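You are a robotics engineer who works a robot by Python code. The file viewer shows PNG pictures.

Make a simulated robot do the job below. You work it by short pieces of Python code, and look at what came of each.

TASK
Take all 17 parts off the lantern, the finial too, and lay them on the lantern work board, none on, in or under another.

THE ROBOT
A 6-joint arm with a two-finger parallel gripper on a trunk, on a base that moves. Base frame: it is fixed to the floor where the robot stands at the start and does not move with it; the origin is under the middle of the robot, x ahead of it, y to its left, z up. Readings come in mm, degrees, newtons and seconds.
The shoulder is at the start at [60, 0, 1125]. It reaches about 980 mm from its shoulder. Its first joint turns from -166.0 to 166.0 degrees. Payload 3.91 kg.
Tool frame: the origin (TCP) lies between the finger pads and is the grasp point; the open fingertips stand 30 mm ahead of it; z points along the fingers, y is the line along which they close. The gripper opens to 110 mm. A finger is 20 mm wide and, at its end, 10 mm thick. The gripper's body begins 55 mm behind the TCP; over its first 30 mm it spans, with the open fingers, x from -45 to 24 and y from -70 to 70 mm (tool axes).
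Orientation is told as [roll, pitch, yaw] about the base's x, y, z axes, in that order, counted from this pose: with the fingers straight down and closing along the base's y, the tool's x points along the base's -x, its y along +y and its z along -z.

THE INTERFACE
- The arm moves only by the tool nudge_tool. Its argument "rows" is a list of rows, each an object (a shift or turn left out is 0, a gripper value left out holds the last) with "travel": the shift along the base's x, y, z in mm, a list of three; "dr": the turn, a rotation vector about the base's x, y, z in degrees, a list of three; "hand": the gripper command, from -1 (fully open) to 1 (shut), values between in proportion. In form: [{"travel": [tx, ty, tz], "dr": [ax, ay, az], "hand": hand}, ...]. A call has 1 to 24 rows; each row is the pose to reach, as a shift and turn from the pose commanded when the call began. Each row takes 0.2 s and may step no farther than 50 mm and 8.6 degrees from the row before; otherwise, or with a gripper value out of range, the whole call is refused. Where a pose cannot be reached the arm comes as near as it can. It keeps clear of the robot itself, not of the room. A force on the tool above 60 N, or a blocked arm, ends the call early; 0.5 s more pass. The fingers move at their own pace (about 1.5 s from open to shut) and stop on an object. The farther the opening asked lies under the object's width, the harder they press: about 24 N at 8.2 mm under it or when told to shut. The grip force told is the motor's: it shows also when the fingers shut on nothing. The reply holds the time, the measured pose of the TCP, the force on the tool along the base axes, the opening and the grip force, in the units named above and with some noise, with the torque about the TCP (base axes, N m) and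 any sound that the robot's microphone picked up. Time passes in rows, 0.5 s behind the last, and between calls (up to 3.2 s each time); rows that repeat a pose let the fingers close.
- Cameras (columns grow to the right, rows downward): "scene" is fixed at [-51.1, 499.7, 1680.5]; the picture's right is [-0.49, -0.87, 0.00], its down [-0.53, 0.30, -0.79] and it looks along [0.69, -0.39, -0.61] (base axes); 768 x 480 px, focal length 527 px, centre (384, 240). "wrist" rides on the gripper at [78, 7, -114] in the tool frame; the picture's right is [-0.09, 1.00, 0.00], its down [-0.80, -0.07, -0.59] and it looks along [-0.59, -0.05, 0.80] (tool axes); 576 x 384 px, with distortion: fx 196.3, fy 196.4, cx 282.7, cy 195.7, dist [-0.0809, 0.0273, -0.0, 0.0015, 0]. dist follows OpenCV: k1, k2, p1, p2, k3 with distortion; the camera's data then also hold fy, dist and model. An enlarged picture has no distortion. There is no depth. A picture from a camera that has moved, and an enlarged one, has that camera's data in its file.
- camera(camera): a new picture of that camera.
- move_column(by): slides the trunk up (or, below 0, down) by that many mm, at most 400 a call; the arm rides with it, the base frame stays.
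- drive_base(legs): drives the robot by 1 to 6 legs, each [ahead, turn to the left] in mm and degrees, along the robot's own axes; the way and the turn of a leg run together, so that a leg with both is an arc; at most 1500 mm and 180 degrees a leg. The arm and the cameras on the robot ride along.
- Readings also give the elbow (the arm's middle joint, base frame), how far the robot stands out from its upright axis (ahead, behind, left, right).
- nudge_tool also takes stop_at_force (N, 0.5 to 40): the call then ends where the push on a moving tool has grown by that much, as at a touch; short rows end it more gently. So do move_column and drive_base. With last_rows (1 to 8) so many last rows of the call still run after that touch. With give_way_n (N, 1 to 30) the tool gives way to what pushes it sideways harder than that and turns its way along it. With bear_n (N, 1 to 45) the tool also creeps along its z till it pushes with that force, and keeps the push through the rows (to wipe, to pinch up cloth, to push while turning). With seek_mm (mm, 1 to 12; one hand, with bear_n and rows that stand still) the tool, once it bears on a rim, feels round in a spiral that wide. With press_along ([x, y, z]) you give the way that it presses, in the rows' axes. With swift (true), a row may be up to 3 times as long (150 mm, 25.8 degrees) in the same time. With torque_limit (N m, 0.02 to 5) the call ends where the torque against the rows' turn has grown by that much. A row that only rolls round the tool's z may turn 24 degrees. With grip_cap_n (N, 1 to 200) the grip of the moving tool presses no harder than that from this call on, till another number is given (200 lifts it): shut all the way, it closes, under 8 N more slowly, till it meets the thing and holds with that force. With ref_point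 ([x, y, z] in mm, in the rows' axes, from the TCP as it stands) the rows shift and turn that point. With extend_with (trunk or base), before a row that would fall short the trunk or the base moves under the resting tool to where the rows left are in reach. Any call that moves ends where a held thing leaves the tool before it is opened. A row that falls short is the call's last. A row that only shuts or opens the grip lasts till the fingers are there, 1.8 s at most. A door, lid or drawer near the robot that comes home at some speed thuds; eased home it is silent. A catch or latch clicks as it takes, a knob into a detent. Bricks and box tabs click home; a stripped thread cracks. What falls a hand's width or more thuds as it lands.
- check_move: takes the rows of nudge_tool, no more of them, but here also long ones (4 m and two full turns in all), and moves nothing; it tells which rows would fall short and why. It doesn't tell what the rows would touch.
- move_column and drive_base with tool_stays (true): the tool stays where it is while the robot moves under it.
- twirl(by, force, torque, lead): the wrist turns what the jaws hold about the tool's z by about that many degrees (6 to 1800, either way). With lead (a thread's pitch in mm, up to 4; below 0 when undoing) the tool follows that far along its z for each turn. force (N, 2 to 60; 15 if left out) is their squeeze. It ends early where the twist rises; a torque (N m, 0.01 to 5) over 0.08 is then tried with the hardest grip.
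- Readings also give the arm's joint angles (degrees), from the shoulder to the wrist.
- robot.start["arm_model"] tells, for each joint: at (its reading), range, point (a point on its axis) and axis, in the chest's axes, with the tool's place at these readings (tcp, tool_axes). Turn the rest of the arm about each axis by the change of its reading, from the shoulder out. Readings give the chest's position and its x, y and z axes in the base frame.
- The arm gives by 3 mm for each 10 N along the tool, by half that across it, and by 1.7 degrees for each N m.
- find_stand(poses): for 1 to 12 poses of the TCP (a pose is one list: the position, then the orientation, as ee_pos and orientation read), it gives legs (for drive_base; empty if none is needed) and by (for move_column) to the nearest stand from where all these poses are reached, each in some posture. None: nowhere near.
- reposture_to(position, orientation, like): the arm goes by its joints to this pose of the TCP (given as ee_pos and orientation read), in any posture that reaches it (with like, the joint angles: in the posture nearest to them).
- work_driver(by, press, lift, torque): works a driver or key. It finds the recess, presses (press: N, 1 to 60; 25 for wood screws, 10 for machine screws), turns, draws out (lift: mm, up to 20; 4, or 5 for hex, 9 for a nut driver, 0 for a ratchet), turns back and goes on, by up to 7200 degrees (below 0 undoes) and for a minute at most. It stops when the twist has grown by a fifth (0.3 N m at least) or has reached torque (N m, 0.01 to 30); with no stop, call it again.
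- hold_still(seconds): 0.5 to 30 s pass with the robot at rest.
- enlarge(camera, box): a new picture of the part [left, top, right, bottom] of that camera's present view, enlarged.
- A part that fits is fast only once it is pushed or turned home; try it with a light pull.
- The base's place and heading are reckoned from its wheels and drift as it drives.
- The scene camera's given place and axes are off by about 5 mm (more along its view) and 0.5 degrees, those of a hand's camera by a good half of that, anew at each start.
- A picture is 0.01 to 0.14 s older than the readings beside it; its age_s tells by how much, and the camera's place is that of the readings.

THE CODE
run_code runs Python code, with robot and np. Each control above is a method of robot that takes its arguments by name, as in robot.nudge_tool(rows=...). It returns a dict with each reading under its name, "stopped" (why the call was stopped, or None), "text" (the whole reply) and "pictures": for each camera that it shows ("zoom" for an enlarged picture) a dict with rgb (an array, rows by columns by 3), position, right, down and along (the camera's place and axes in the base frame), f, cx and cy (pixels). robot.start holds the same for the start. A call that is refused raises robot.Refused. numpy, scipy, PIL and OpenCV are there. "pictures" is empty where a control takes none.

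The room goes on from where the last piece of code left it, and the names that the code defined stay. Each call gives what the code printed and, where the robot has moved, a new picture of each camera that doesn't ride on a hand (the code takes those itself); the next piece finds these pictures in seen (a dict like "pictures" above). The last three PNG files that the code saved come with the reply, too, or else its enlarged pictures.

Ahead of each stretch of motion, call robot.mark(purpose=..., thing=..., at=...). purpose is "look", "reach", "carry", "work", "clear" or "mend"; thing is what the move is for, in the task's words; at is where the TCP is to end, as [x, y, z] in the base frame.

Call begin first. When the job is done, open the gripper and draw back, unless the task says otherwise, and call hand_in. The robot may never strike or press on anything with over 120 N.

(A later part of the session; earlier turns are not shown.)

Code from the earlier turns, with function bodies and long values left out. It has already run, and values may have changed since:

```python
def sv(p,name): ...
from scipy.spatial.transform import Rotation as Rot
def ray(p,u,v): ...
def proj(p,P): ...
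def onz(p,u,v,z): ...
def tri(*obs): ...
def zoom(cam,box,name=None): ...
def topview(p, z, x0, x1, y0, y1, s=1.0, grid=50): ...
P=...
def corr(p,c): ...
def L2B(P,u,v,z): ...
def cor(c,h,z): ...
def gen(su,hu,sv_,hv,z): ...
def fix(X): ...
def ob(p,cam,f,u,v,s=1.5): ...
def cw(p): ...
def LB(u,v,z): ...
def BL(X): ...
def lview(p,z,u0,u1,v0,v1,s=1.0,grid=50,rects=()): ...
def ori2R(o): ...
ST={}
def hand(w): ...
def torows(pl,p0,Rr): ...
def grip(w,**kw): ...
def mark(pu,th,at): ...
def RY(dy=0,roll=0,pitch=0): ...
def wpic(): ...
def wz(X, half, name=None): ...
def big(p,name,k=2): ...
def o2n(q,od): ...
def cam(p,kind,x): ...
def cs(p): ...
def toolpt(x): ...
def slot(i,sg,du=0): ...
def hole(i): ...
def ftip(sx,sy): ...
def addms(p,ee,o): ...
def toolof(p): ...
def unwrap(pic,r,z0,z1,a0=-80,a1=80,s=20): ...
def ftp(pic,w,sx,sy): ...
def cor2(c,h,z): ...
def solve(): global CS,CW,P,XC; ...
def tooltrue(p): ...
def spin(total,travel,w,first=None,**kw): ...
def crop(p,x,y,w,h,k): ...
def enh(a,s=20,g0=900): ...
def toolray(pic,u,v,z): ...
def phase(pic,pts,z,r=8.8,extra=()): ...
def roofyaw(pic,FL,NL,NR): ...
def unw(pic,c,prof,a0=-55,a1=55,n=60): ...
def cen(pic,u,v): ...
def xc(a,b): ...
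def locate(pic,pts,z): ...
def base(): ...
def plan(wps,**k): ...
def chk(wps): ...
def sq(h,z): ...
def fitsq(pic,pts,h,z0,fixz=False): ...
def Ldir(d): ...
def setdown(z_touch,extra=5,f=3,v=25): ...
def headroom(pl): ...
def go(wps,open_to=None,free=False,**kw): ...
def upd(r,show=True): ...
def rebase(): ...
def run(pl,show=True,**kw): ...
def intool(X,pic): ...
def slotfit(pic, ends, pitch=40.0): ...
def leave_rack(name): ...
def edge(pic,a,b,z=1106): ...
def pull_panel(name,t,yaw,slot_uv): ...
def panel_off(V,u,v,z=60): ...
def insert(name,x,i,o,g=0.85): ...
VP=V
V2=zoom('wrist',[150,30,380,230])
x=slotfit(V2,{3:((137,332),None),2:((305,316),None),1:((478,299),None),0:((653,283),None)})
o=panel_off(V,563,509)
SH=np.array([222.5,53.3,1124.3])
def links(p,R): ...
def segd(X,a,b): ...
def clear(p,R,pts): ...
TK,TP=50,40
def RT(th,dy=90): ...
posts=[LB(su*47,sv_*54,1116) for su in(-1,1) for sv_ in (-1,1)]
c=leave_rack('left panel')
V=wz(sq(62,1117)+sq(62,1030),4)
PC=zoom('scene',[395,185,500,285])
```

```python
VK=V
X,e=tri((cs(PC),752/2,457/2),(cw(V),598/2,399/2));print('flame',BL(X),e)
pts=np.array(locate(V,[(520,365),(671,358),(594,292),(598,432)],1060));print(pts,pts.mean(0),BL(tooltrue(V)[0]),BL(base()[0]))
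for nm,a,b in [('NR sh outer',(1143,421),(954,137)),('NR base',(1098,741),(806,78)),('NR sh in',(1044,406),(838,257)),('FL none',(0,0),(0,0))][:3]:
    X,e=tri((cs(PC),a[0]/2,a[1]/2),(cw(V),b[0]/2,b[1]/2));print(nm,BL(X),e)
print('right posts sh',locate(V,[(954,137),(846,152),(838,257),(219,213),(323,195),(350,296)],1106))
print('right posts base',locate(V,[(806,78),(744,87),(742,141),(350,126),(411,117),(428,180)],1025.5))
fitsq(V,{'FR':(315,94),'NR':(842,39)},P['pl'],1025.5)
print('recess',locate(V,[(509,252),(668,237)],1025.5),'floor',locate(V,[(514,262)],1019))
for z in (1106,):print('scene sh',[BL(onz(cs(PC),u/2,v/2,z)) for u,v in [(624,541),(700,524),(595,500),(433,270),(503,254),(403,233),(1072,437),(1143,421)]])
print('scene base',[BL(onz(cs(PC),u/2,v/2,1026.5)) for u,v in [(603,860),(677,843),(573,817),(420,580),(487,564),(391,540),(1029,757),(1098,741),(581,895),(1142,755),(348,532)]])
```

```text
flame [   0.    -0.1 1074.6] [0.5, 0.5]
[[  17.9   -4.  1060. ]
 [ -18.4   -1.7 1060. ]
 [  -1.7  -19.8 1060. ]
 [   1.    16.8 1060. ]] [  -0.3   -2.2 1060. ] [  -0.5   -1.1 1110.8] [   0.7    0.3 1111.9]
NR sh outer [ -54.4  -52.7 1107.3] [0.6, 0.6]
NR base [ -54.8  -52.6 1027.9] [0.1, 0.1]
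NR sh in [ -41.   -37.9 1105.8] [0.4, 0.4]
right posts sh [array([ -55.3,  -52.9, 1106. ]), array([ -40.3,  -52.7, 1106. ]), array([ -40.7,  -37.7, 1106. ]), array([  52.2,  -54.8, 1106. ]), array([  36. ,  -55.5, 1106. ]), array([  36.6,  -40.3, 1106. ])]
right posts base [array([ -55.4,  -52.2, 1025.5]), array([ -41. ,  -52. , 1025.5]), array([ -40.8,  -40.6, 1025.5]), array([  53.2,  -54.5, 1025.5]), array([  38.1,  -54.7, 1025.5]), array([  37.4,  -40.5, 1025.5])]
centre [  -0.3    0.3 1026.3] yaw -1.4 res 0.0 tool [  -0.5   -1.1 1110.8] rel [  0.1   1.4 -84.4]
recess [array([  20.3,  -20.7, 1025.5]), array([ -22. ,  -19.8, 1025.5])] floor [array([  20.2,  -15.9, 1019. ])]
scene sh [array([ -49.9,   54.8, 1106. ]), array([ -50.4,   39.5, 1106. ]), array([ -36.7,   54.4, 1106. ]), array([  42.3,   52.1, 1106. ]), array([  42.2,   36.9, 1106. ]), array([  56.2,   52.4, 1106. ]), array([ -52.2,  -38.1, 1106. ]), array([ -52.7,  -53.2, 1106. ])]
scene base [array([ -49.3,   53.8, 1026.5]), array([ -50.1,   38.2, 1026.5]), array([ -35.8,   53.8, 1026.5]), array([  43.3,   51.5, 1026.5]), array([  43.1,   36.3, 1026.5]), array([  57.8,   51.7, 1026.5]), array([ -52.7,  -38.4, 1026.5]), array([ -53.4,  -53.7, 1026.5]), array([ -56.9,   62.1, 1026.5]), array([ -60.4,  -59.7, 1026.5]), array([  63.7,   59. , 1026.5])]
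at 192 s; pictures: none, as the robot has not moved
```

```python
mark('reach','candle',LB(0.7,0,1072))
go([dict(p=LB(0.7,0,1072),w=48,v=100)])
r=grip(0,grip_cap_n=12)
assert 32<r['grip_width']<40
mark('carry','candle',LB(135,135,905))
r=go([dict(p=LB(0.7,0,1190),v=140,r=12),dict(p=LB(10,140,1185),r=45),dict(p=LB(135,135,1090),R=RY(90),r=50),dict(p=LB(135,135,916))])
assert not r['stopped'] and r['grip_width']>30
setdown(905,extra=7)
big(zoom('wrist',[170,30,400,230]),'a.png');zoom('scene',[290,240,410,330],'b.png');
```

```text
3 rows
t 192.9 L [  -0.1   -1.  1071.5] (d [ 2.4 -0.1 -0.7] ) o [ 0.2 -0.  88.5] F [-0.2, 0.3, 0.1]  T [-0.02, 0.0, -0.01] w 47.5 g 0.0 stop None []
   track err [-0.8 -1.  -0.5]
t 193.9 L [   1.4   -0.7 1073.3] (d [ 3.1 -2.1 -0.7] ) o [ 0.1 -0.  88.5] F [0.7, -0.2, 0.2] [0.24, -0.01, 0.31] T [0.01, 0.01, -0.03] w 36.7 g 11.1 stop None []
16 rows
t 197.6 L [136.1 136.  915. ] (d [ 2.9 -0.6  0.1] ) o [-0.1  0.2 90.1] F [0.3, 0.1, 0.0]  T [-0.02, 0.0, 0.03] w 36.7 g 11.1 stop None []
   track err [ 1.1  1.  -1. ]
4 rows
t 198.8 L [134.9 137.2 906.5] (d [ 2.2  0.4 -0.2] ) o [-0.   0.2 90.1] F [-0.1, 0.4, 1.5]  T [0.02, -0.04, -0.03] w 36.7 g 11.2 stop stopped in row 4: the force on the tool changed by as much as was asked; the commanded pose now lies on the row's line, as far along as the tool got []
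at 199 s; pictures: scene, a.png, b.png
```

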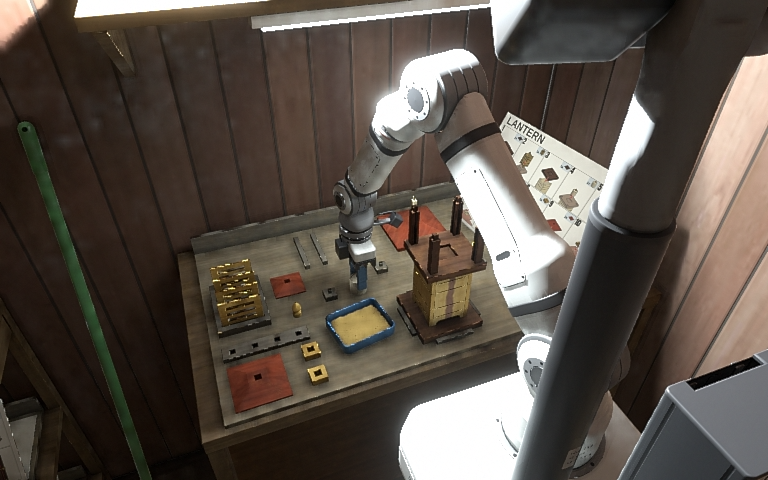

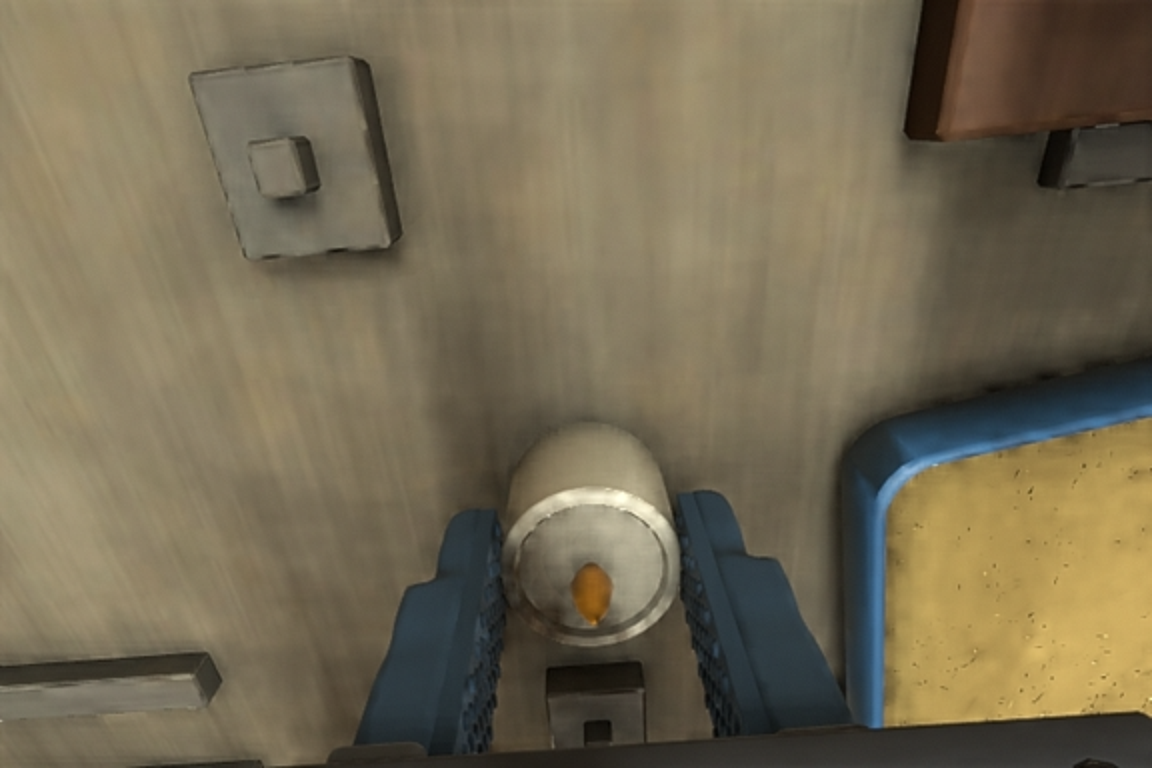

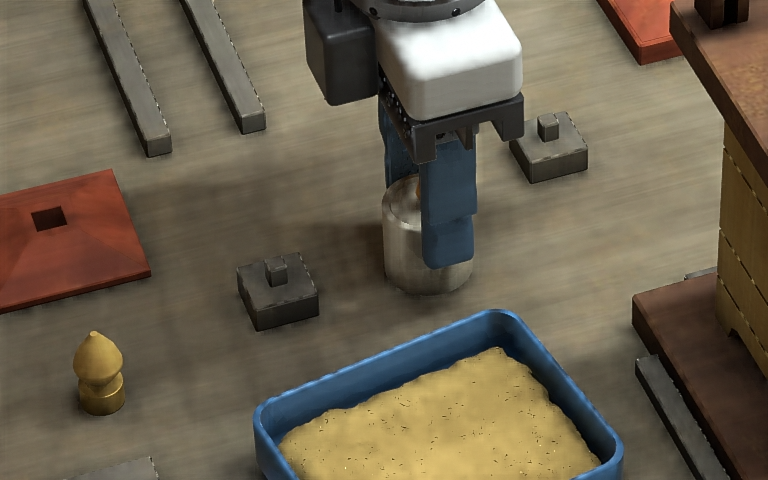

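```python
c=BL(base()[0])
mark('clear','candle',LB(c[0],c[1],965))
go([dict(p=LB(c[0],c[1],965),v=200)],open_to=50,grip_cap_n=200)
PY=-1.5
def RK(): return Rot.from_euler('z',PY,degrees=True)*RT(TK)
def tcp_for(T,R,back=0): return LB(*T)-(30+back)*R.apply([0,0,1.])
POST={'far right post':(44.7,-47.5),'near right post':(-47,-45.5),'far left post':(49,44.3),'near left post':(-44,46.8)}
nm='far right post';u,v=POST[nm];T=(u,v-1.3,1075)
wps=[dict(p=LB(145,120,1090),r=50),dict(p=LB(150,30,1170),R=RT(18),w=34,r=50),dict(p=LB(85,-115,1168),R=RK(),w=32,r=35),dict(p=tcp_for(T,RK(),55),r=15),dict(p=tcp_for(T,RK(),25),v=90)]
chk(wps+[dict(p=tcp_for(T,RK()))])
mark('reach',nm,tcp_for(T,RK()))
go(wps); print(ST['r']['joint angles'])
V=zoom('wrist',[190,70,390,230]); big(V,'a.png'); PC=zoom('scene',[405,165,525,285]); big(PC,'b.png')
print(proj(cw(V),[LB(u+su*7.6,v-7.6,z) for z in (1026,1106) for su in (-1,1)])*2)
```

```text
5 rows
t 200.7 L [132.7 134.6 966.2] (d [2.2 0.4 0.9] ) o [-0.   0.2 90. ] F [-0.9, -0.4, 0.5]  T [0.03, -0.01, 0.0] w 50.9 g 0.2 stop None []
   track err [-2.5 -0.6  1.2]
every row is in reach
14 rows
t 204.0 L [  45.6  -92.  1110. ] (d [ 4.4 -0.7  2.6] ) o [ -0.2 -50.2  88.7] F [-0.6, -0.7, 0.5]  T [-0.01, 0.01, -0.01] w 32.3 g 0.1 stop None []
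   track err [ 2.  -1.  -0.4]
[30.6, 23.7, 0.0, 111.1, 42.5, 79.7, -141.5]
[[584.7 163.8]
 [505.4 172.1]
 [613.9 582.4]
 [532.2 588.2]]
at 204 s; pictures: scene, a.png, b.png
```

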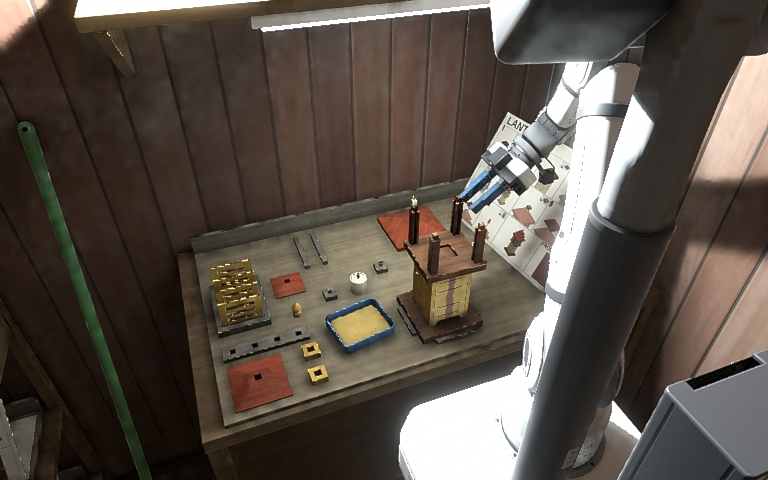

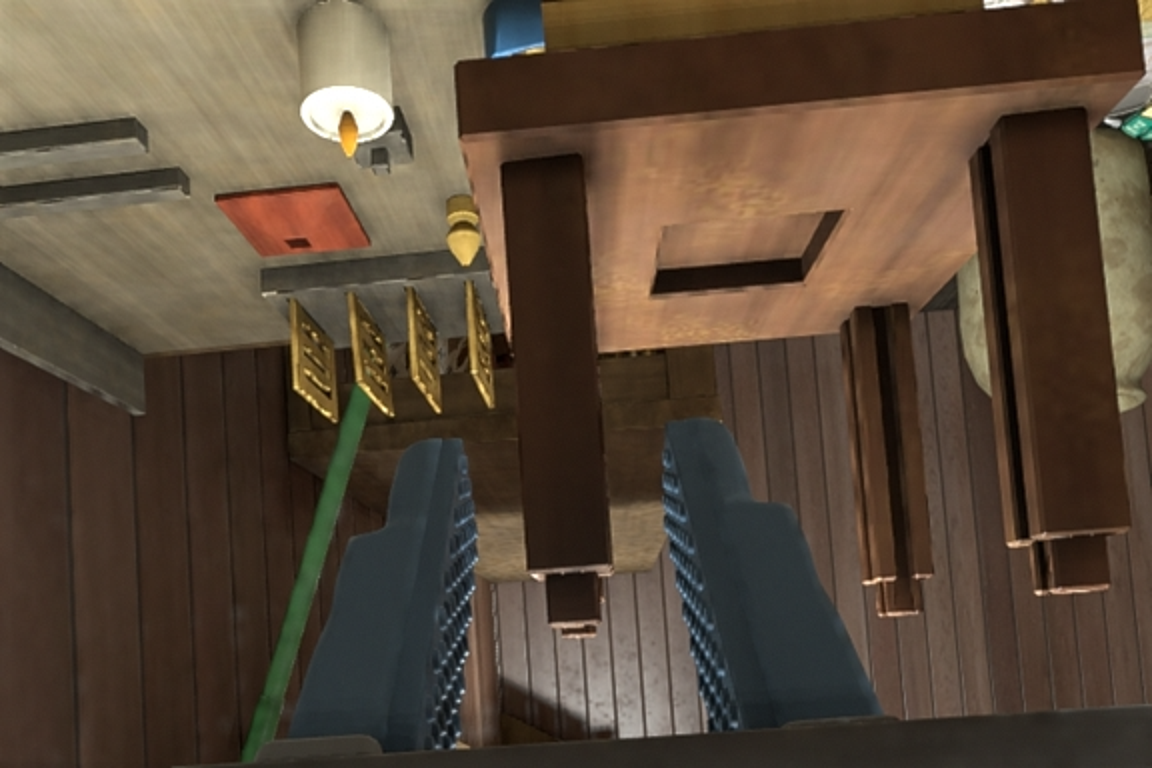

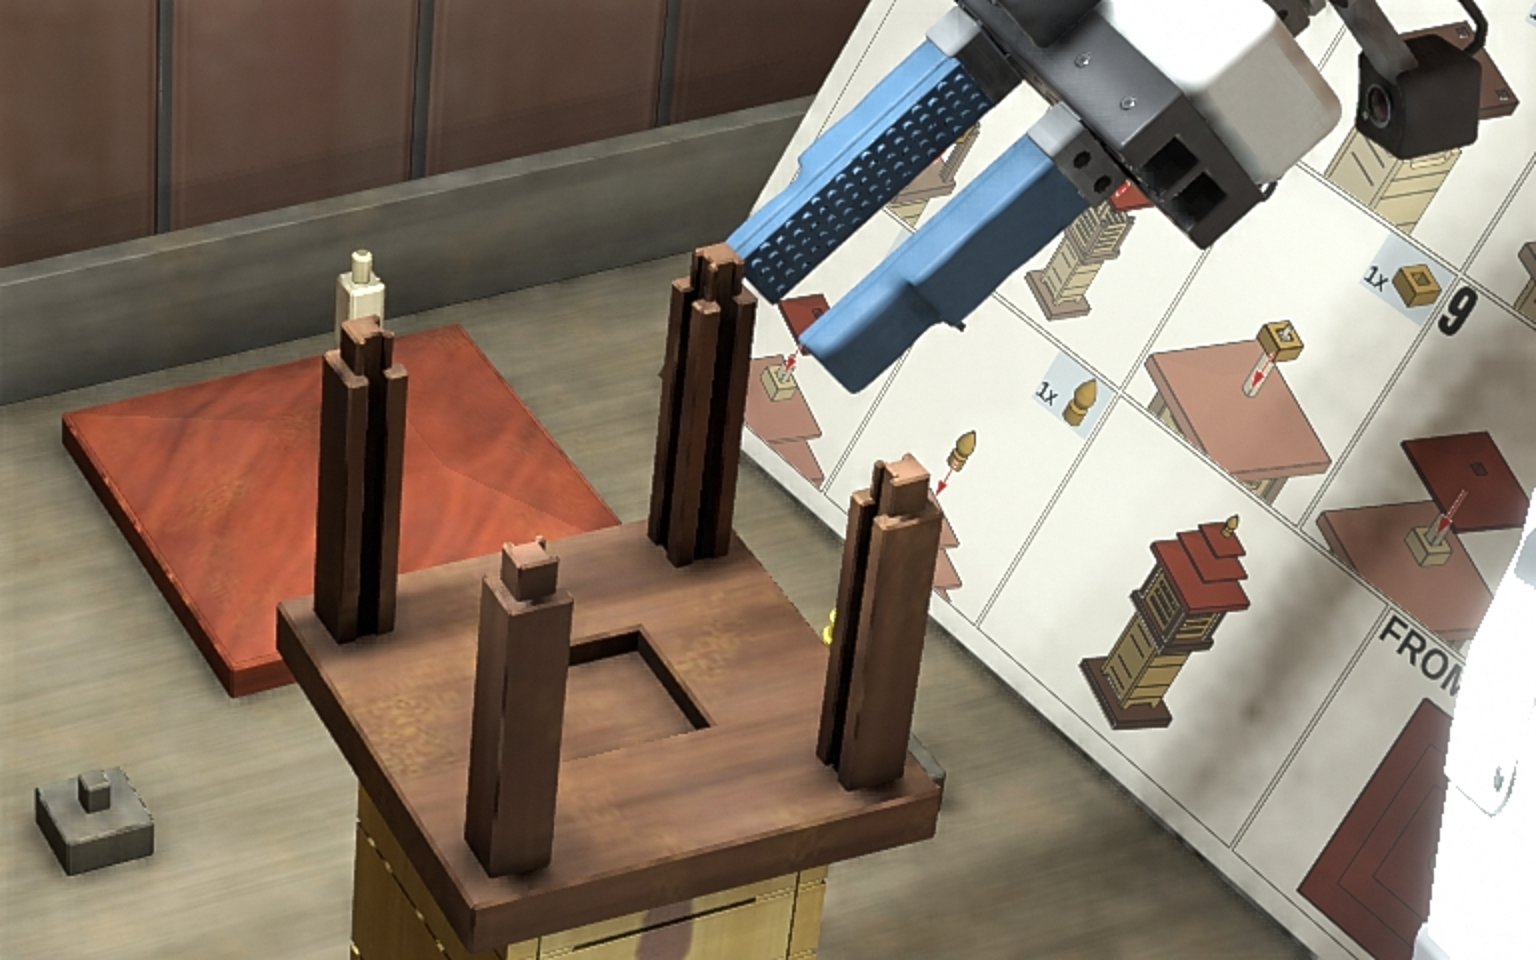

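```python
def RPl(): return RT(-TP)
def lay_path(u,v,T,ul,left=False):
    up=(u,T[1],1075+(62 if left else 28))
    mid=(max(u,0)+105,(-35 if not left else 50),1125 if not left else 1140)
    return [dict(p=tcp_for(up,RK()),v=90,r=10),dict(p=tcp_for(mid,RT(25)),R=RT(25),r=50),dict(p=tcp_for((ul,98,950),RPl()),R=RPl(),r=35),dict(p=tcp_for((ul,98,872),RPl()),v=150)]
def pathclear(wps,pts):
    return min(clear(p,R,pts)[0] for p,R,w in plan(wps))
def ptop(names): return [LB(POST[n][0],POST[n][1]+s*7,1116) for n in names for s in(-1,1)]
T=(u,v-0.5,1075)
mark('reach',nm,tcp_for(T,RK()))
go([dict(p=tcp_for(T,RK()),w=27,v=80)])
r=grip(0); assert 12<r['grip_width']<17
wps=lay_path(u,v,T,235);chk(wps);print(pathclear(wps,ptop(['near right post','far left post','near left post'])))
V=zoom('wrist',[190,70,390,230]); big(V,'a.png'); PC=zoom('scene',[405,165,525,285],'b.png')
```

```text
3 rows
t 204.9 L [  44.6  -72.1 1093.1] (d [3.1 1.4 0.5] ) o [ -0.3 -50.1  88.7] F [-0.1, 0.1, -0.7]  T [0.01, 0.02, 0.0] w 27.3 g 0.1 stop None []
   track err [ 0.5 -1.1 -1.2]
t 205.7 L [  45.3  -72.3 1094.1] (d [3.2 1.1 1.5] ) o [ -0.5 -50.2  88.9] F [1.7, -0.1, 0.6] [0.49, -0.05, 0.09] T [-0.01, -0.09, -0.02] w 15.5 g 24.3 stop None []
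every row is in reach
101
at 206 s; pictures: scene, a.png, b.png
```

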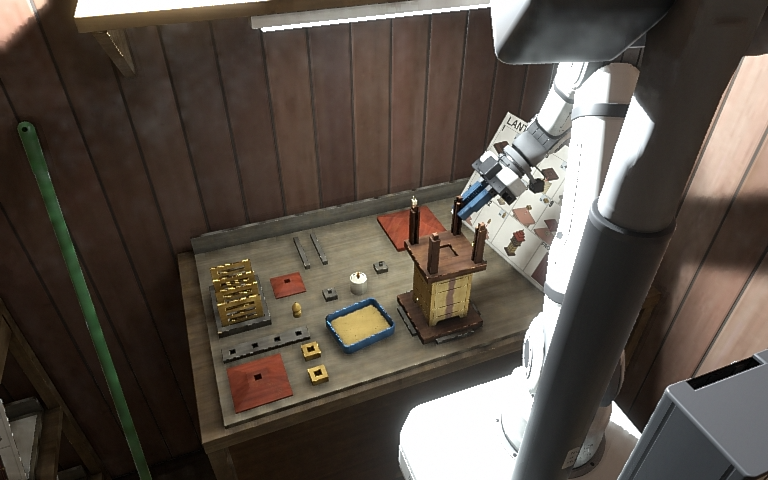

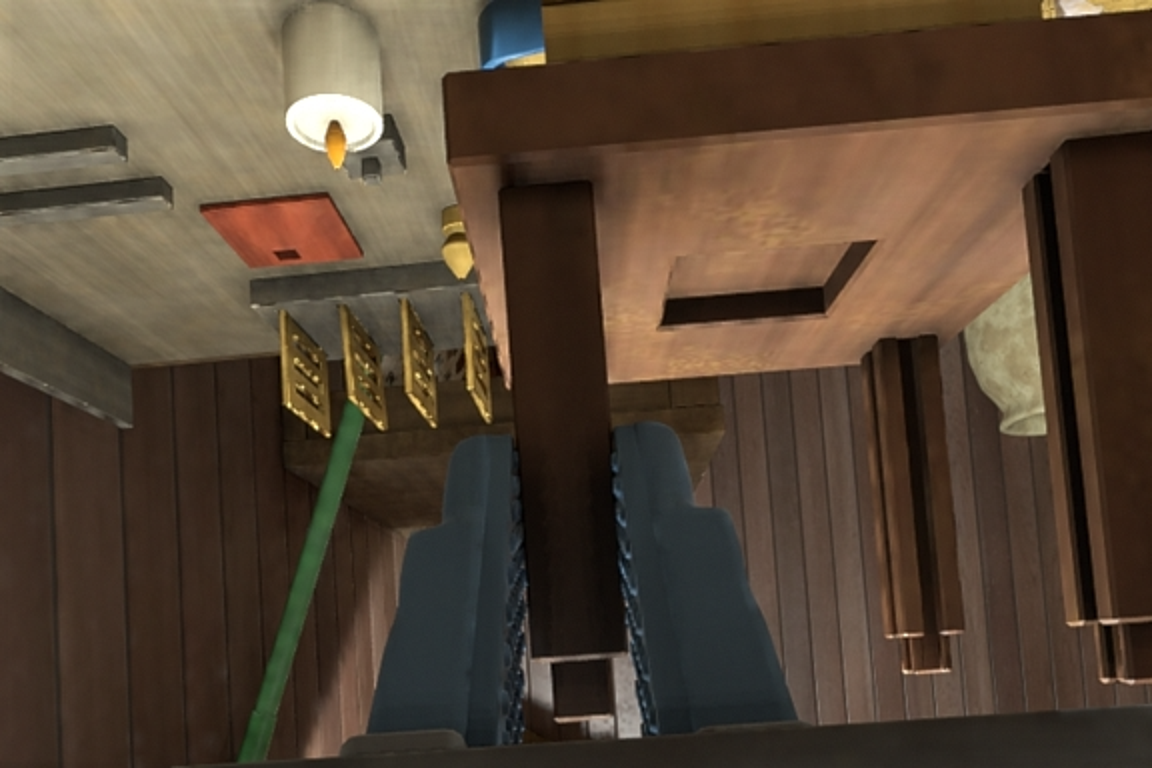

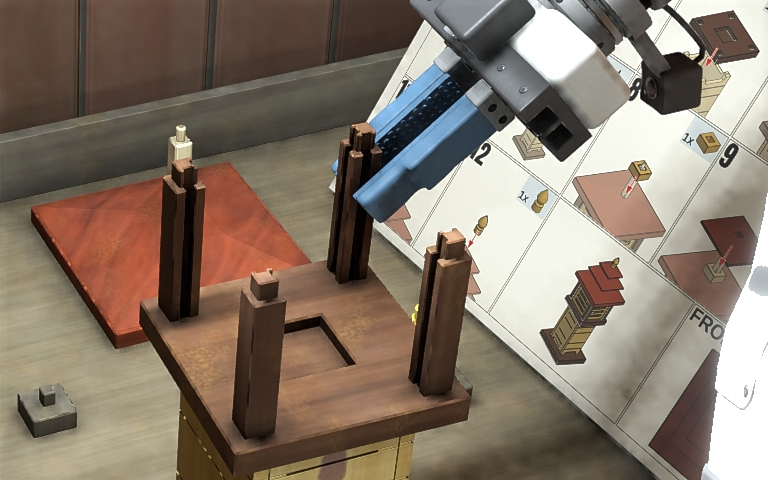

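```python
def lay(nm,wps,ul):
    goal=tcp_for((ul,98,861),RPl());mark('carry',nm,goal)
    r=go(wps); assert not r['stopped'] and r['grip_width']>12
    return go([dict(p=tcp_for((ul,98,856),RPl()),v=25)],stop_at_force=3)
lay(nm,wps,235); print(ST['r']['joint angles'],BL(toolpt([0,0,30])))
V=zoom('wrist',[170,30,400,230]); big(V,'a.png'); PC=zoom('scene',[290,205,410,295],'b.png')
```

```text
18 rows
t 209.8 L [235.1 118.1 895.3] (d [ 2.9 -0.9  1.2] ) o [ 0.2 40.1 90.4] F [-0.2, 0.3, 0.2]  T [0.04, 0.01, 0.0] w 15.2 g 23.7 stop None []
   track err [0.1 0.8 0.3]
4 rows
t 211.4 L [235.7 116.8 881.8] (d [ 2.6 -0.7  1. ] ) o [ 0.2 40.1 90.3] F [0.2, -0.3, 0.0]  T [0.04, 0.0, -0.02] w 15.2 g 23.6 stop stopped in row 4: the force on the tool changed by as much as was asked; the commanded pose now lies on the row's line, as far along as the tool got []
[-22.8, 61.7, 0.0, 74.6, -40.4, 67.1, -44.3] [235.7  97.5 858.8]
at 211 s; pictures: scene, a.png, b.png
```

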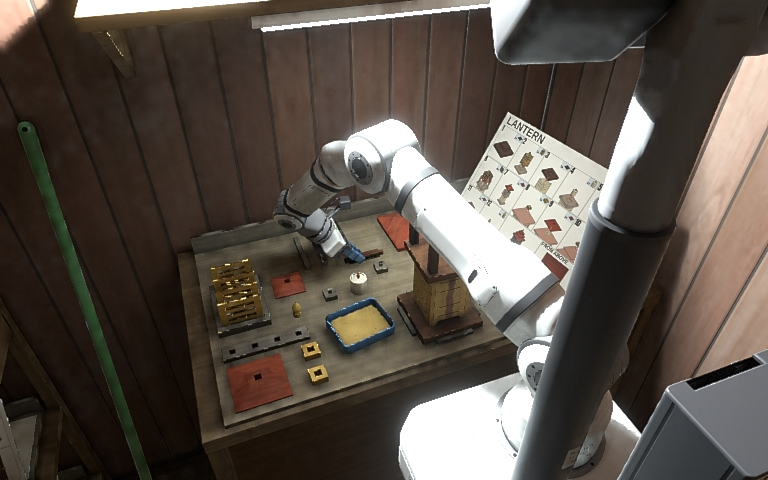

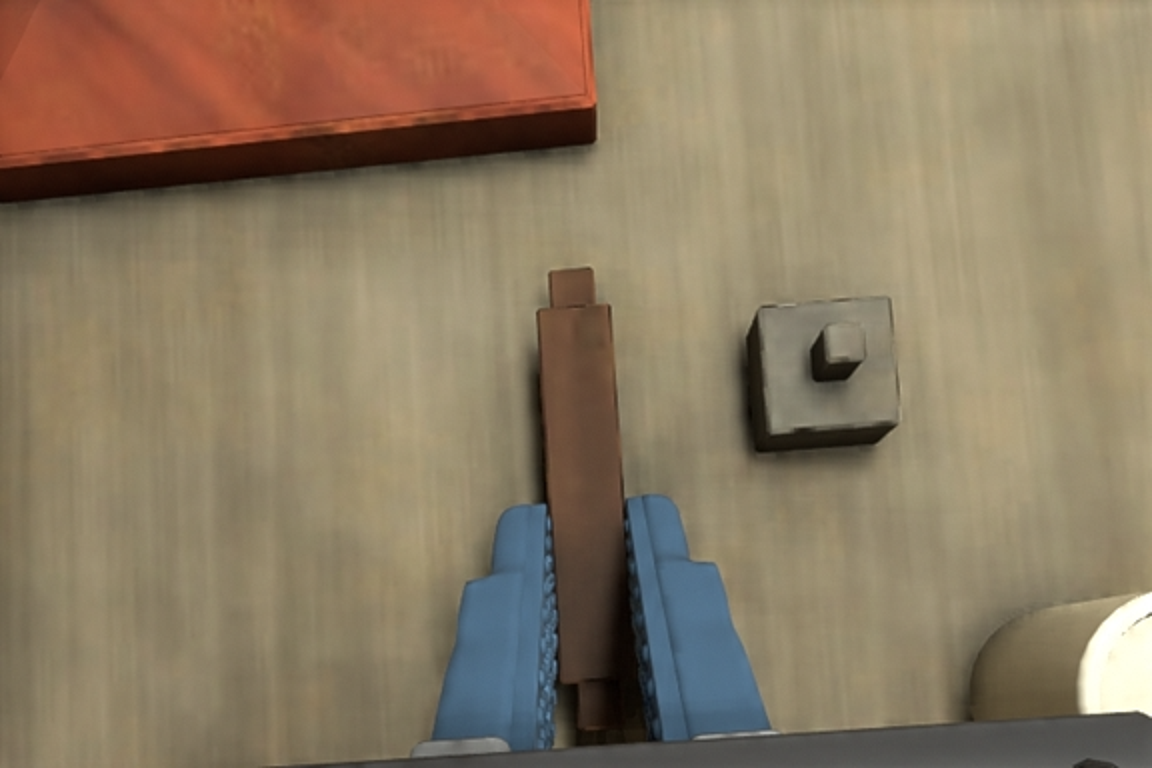

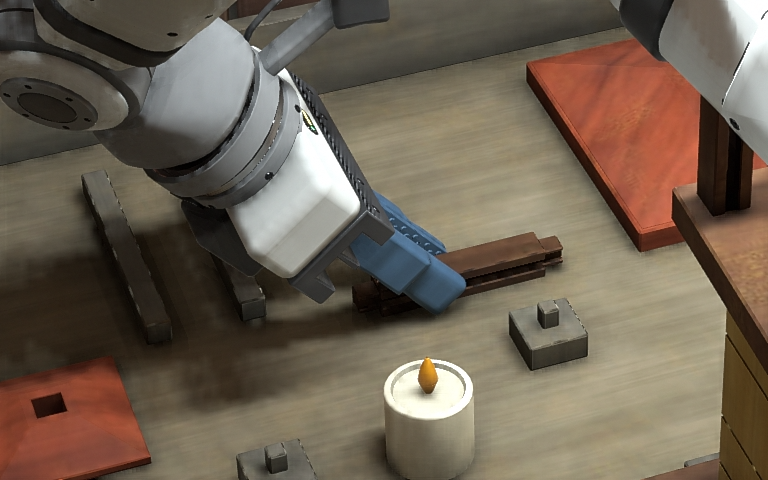

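```python
def to_post(prev,nm,left):
    p,R=base();mark('clear',prev,p+[0,0,35])
    go([dict(p=p+[0,0,35],v=160)],open_to=23)
    u,v=POST[nm];T=(u,v-0.5,1075);c=BL(p)
    if not left: wps=[dict(p=LB(c[0]-15,90,1030),R=RT(-22),r=50),dict(p=LB(150,-30,1160),R=RT(20),w=32,r=60),dict(p=LB(30,-130,1155),R=RK(),r=40)]
    else: wps=[dict(p=LB(c[0]-15,90,1030),R=RT(-22),r=50),dict(p=LB(165,10,1160),R=RT(20),w=32,r=60),dict(p=LB(max(u,0)+25,-40,1160),R=RK(),r=30)]
    wps+=[dict(p=tcp_for(T,RK(),55),r=15),dict(p=tcp_for(T,RK(),25),v=90)]
    chk(wps+[dict(p=tcp_for(T,RK()))])
    mark('reach',nm,tcp_for(T,RK()));go(wps); print(ST['r']['joint angles'])
    V=zoom('wrist',[190,70,390,230]); big(V,'a.png'); zoom('scene',[350,165,525,285],'b.png')
    print(proj(cw(V),[LB(u+su*7.6,v-7.6,z) for z in (1026,1106) for su in (-1,1)])*2)
    return T,V
T,V=to_post(nm,'near right post',False);nm='near right post'
```

```text
4 rows
t 213.2 L [233.  117.5 918.7] (d [ 3.4 -1.7  0.6] ) o [ 0.2 40.  90.4] F [0.3, -1.3, 0.1]  T [0.02, 0.01, -0.03] w 23.3 g 0.0 stop None []
   track err [-2.   0.2  1.9]
every row is in reach
17 rows
t 216.9 L [ -47.8  -89.  1110.7] (d [2.4 0.5 0.3] ) o [ -0.1 -49.9  88.7] F [1.4, -0.2, -0.4]  T [-0.01, -0.01, 0.01] w 32.1 g 0.0 stop None []
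   track err [ 0.3 -0.9  0.3]
[37.2, 14.8, 0.0, 125.0, 38.7, 78.7, -148.3]
[[578.8 155.4]
 [499.5 163.9]
 [608.9 573.4]
 [527.1 579.4]]
at 217 s; pictures: scene, a.png, b.png
```

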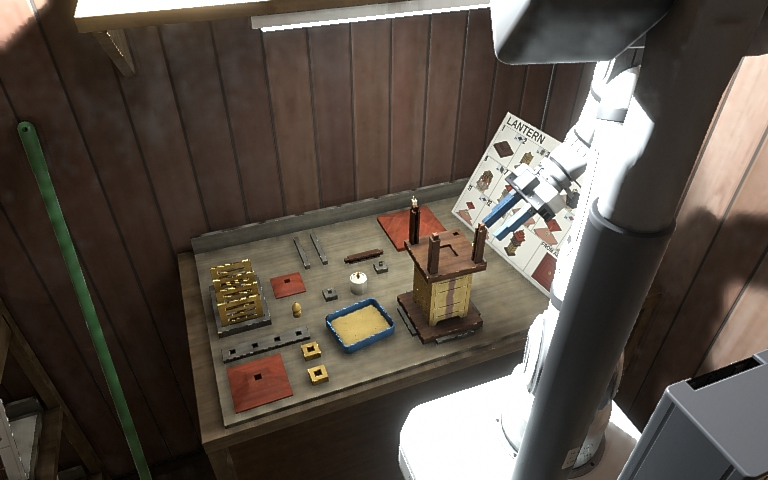

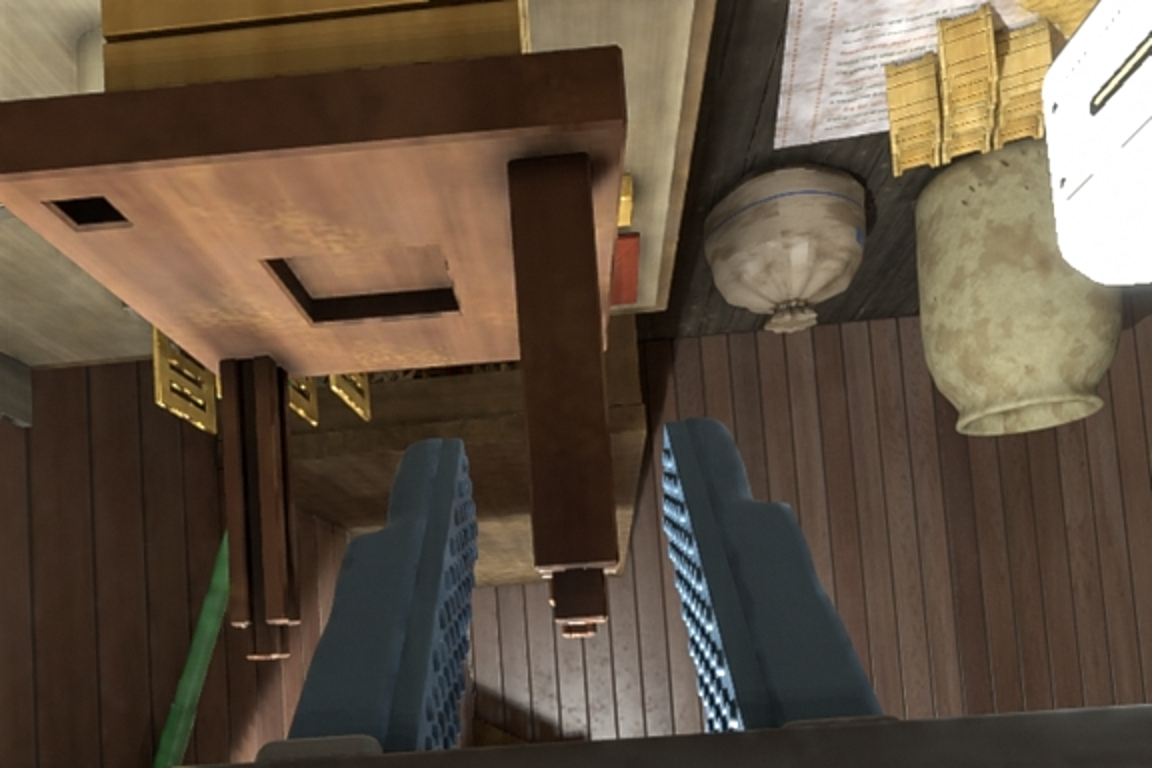

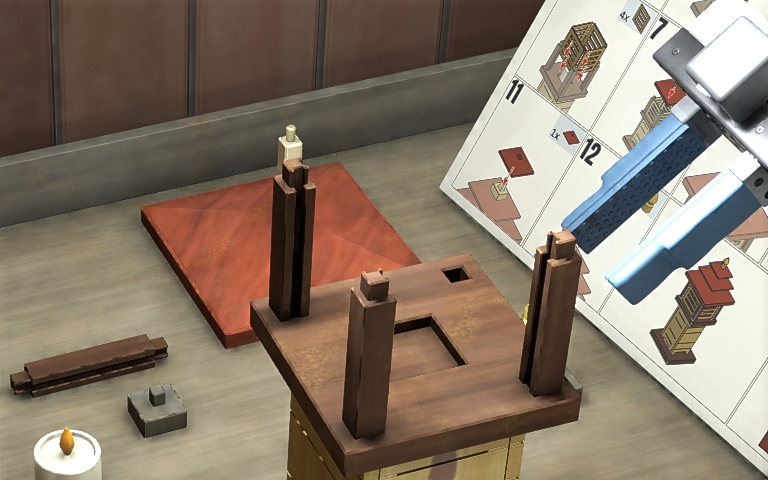

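```python
def take_post(nm,T,ul,left,others):
    u,v=POST[nm]
    mark('reach',nm,tcp_for(T,RK()))
    go([dict(p=tcp_for(T,RK()),w=27,v=80)])
    r=grip(0); assert 12<r['grip_width']<17
    wps=lay_path(T[0],v,T,ul,left);chk(wps)
    if others: cl=pathclear(wps,ptop(others));print('clear',cl);assert cl>20
    lay(nm,wps,ul); print(ST['r']['joint angles'],BL(toolpt([0,0,30])))
    big(zoom('wrist',[170,30,400,230]),'a.png'); zoom('scene',[290,195,410,285],'b.png')
take_post(nm,(T[0]-0.7,T[1],T[2]),269,False,['far left post','near left post'])
```

```text
3 rows
t 217.8 L [ -48.5  -69.9 1094. ] (d [2.6 0.9 0.1] ) o [ -0.1 -50.1  88.7] F [-0.3, 0.0, -0.1]  T [0.0, -0.05, 0.0] w 27.0 g 0.0 stop None []
   track err [-0.2 -0.9 -0.2]
t 218.6 L [ -48.4  -69.9 1093.9] (d [2.6 1.  0.1] ) o [ -0.1 -50.   88.7] F [0.0, 0.5, 0.3] [0.16, 0.23, 0.21] T [0.03, -0.02, 0.0] w 15.4 g 24.0 stop None []
every row is in reach
clear 80
18 rows
t 222.7 L [270.  117.  893.8] (d [ 1.8 -0.6  0.3] ) o [ 0.2 39.9 90.2] F [-0.6, 0.6, -0.9]  T [-0.03, -0.02, 0.03] w 15.5 g 24.3 stop None []
   track err [ 1.  -0.3 -1.2]
4 rows
t 224.2 L [269.1 117.1 884.3] (d [ 4.1  0.2 -2.2] ) o [ 0.3 40.  90.3] F [0.2, 0.8, 0.5]  T [-0.09, 0.03, 0.0] w 15.5 g 23.4 stop stopped in row 4: the force on the tool changed by as much as was asked; the commanded pose now lies on the row's line, as far along as the tool got []
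[-21.9, 65.8, 0.0, 64.9, -39.4, 71.0, -48.7] [269.1  97.8 861.3]
at 224 s; pictures: scene, a.png, b.png
```

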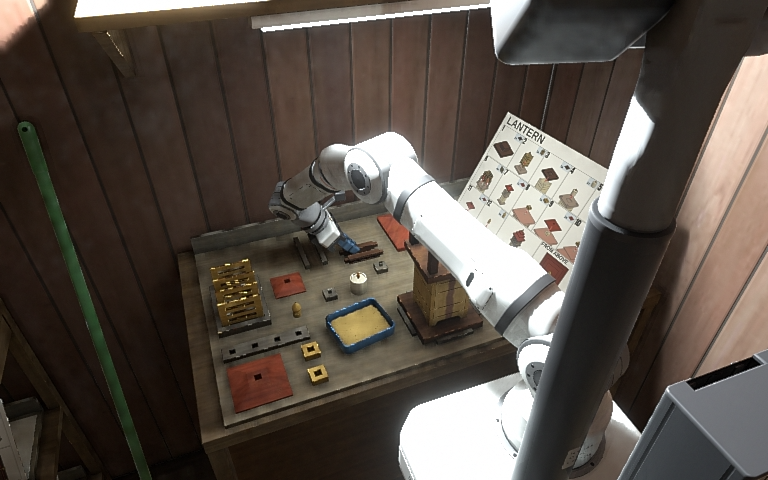

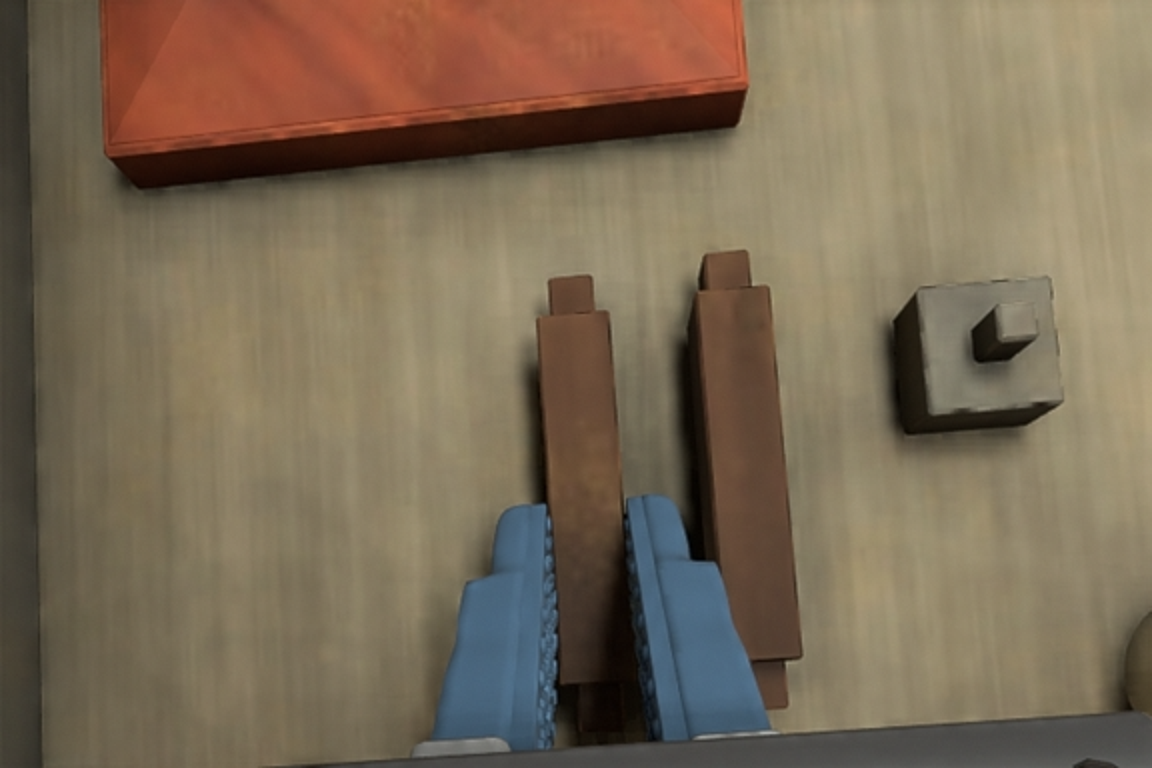

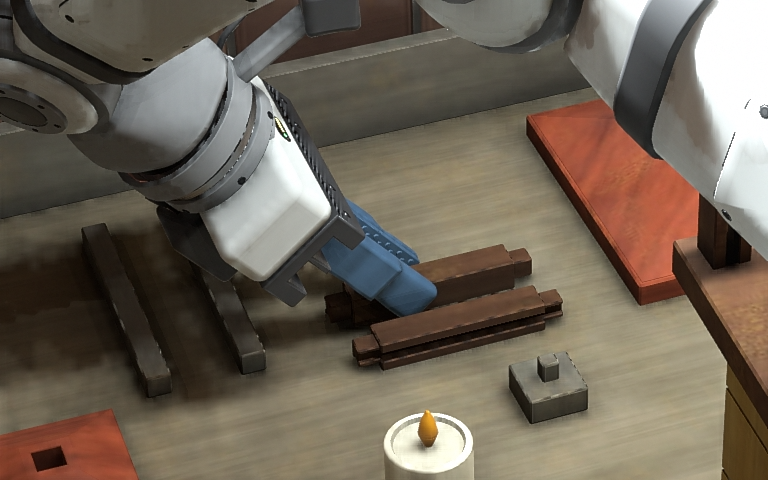

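```python
def lay_path(u,v,T,ul,left=False):
    up=(u,T[1],1075+30)
    mid=(max(u,0)+105,(-35 if not left else 52),1125 if not left else 1115)
    return [dict(p=tcp_for(up,RK()),v=90,r=10),dict(p=tcp_for(mid,RT(25)),R=RT(25),r=50),dict(p=tcp_for((ul,98,950),RPl()),R=RPl(),r=35),dict(p=tcp_for((ul,98,872),RPl()),v=150)]
T,V=to_post(nm,'far left post',True);nm='far left post'
```

```text
4 rows
t 225.6 L [267.5 118.  919.4] (d [ 0.9 -0.5 -1.5] ) o [ 0.2 39.9 90.2] F [1.0, -0.3, -0.2]  T [0.0, -0.01, 0.01] w 23.2 g 0.2 stop None []
   track err [-1.6  0.7  0.1]
every row is in reach
17 rows
t 229.4 L [  46.7    2.  1111.8] (d [ 2.4  0.1 -1. ] ) o [ -0.2 -49.9  88.7] F [0.3, 0.3, -0.9]  T [0.03, 0.0, 0.0] w 31.4 g 0.0 stop None []
   track err [-1.2  0.3  1.5]
[20.0, 18.8, 0.0, 118.6, 49.1, 72.4, -138.1]
[[571.8 142.6]
 [492.1 151.2]
 [600.9 563.5]
 [518.6 569.5]]
at 229 s; pictures: scene, a.png, b.png
```

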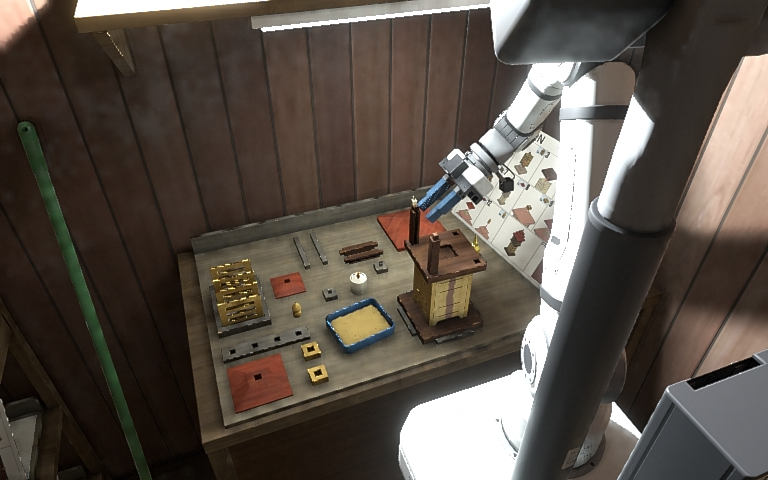

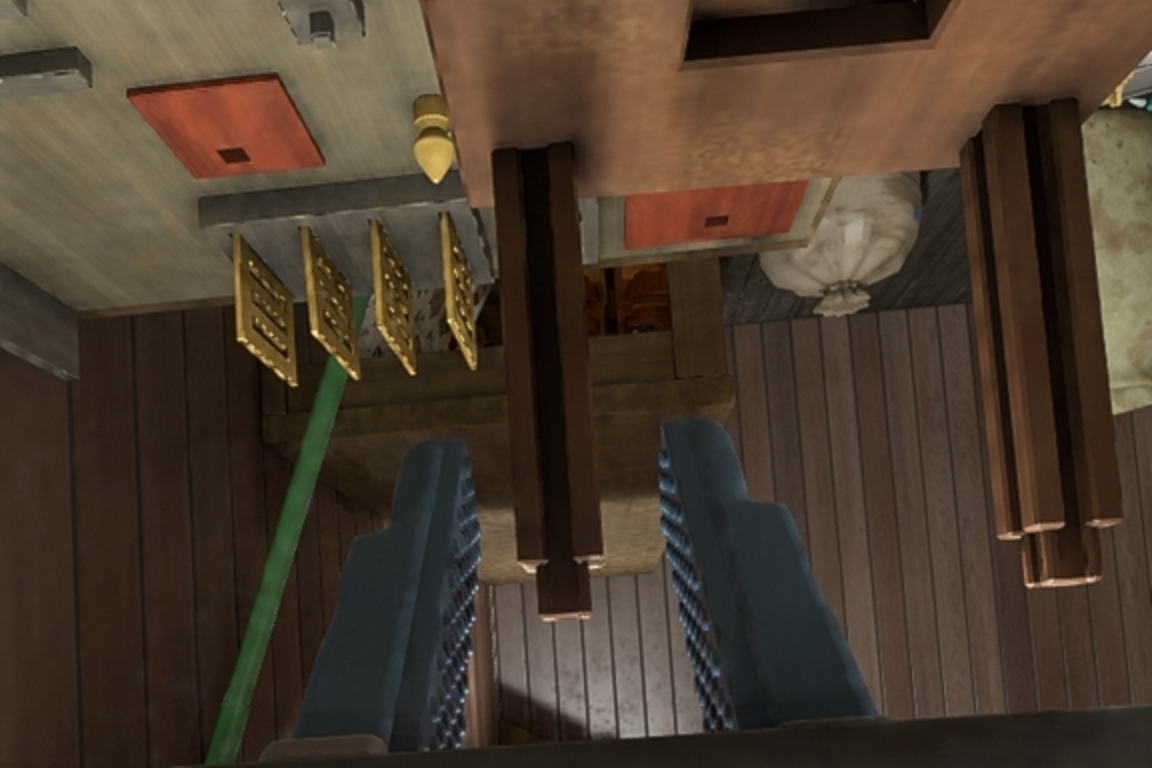

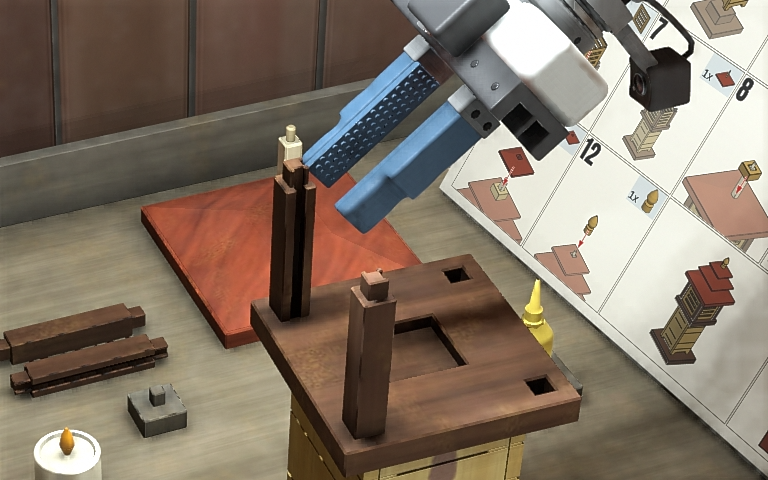

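```python
take_post(nm,(T[0]+0.5,T[1],T[2]),302,True,['near left post'])
```

```text
3 rows
t 230.8 L [  49.7   22.  1095.4] (d [ 3.3 -0.2 -0.2] ) o [ -0.2 -49.9  88.7] F [-0.5, -0.3, 0.1]  T [0.02, 0.03, 0.0] w 27.5 g 0.1 stop None []
   track err [0.8 1.2 1.1]
t 231.4 L [  49.9   22.  1095.3] (d [ 3.3 -0.1 -0.1] ) o [ -0.2 -49.9  88.7] F [0.3, 0.4, -0.2] [-0.03, 0.12, -0.19] T [-0.02, 0.01, -0.01] w 15.4 g 24.0 stop None []
every row is in reach
clear 56
18 rows
t 235.5 L [302.  117.4 892. ] (d [2.3 0.1 0.2] ) o [ 0.  40.2 90.2] F [0.3, 0.7, -0.7]  T [0.0, -0.01, 0.0] w 15.1 g 24.4 stop None []
   track err [-0.   0.1 -3. ]
4 rows
t 237.0 L [302.  116.2 882.7] (d [ 3.4  1.5 -0.4] ) o [ 0.1 40.3 90.2] F [-0.3, -0.2, 2.4]  T [-0.01, 0.01, 0.04] w 15.1 g 23.6 stop stopped in row 4: the force on the tool changed by as much as was asked; the commanded pose now lies on the row's line, as far along as the tool got []
[-20.9, 71.2, 0.0, 53.4, -39.0, 75.3, -53.2] [302.   96.8 859.8]
at 237 s; pictures: scene, a.png, b.png
```

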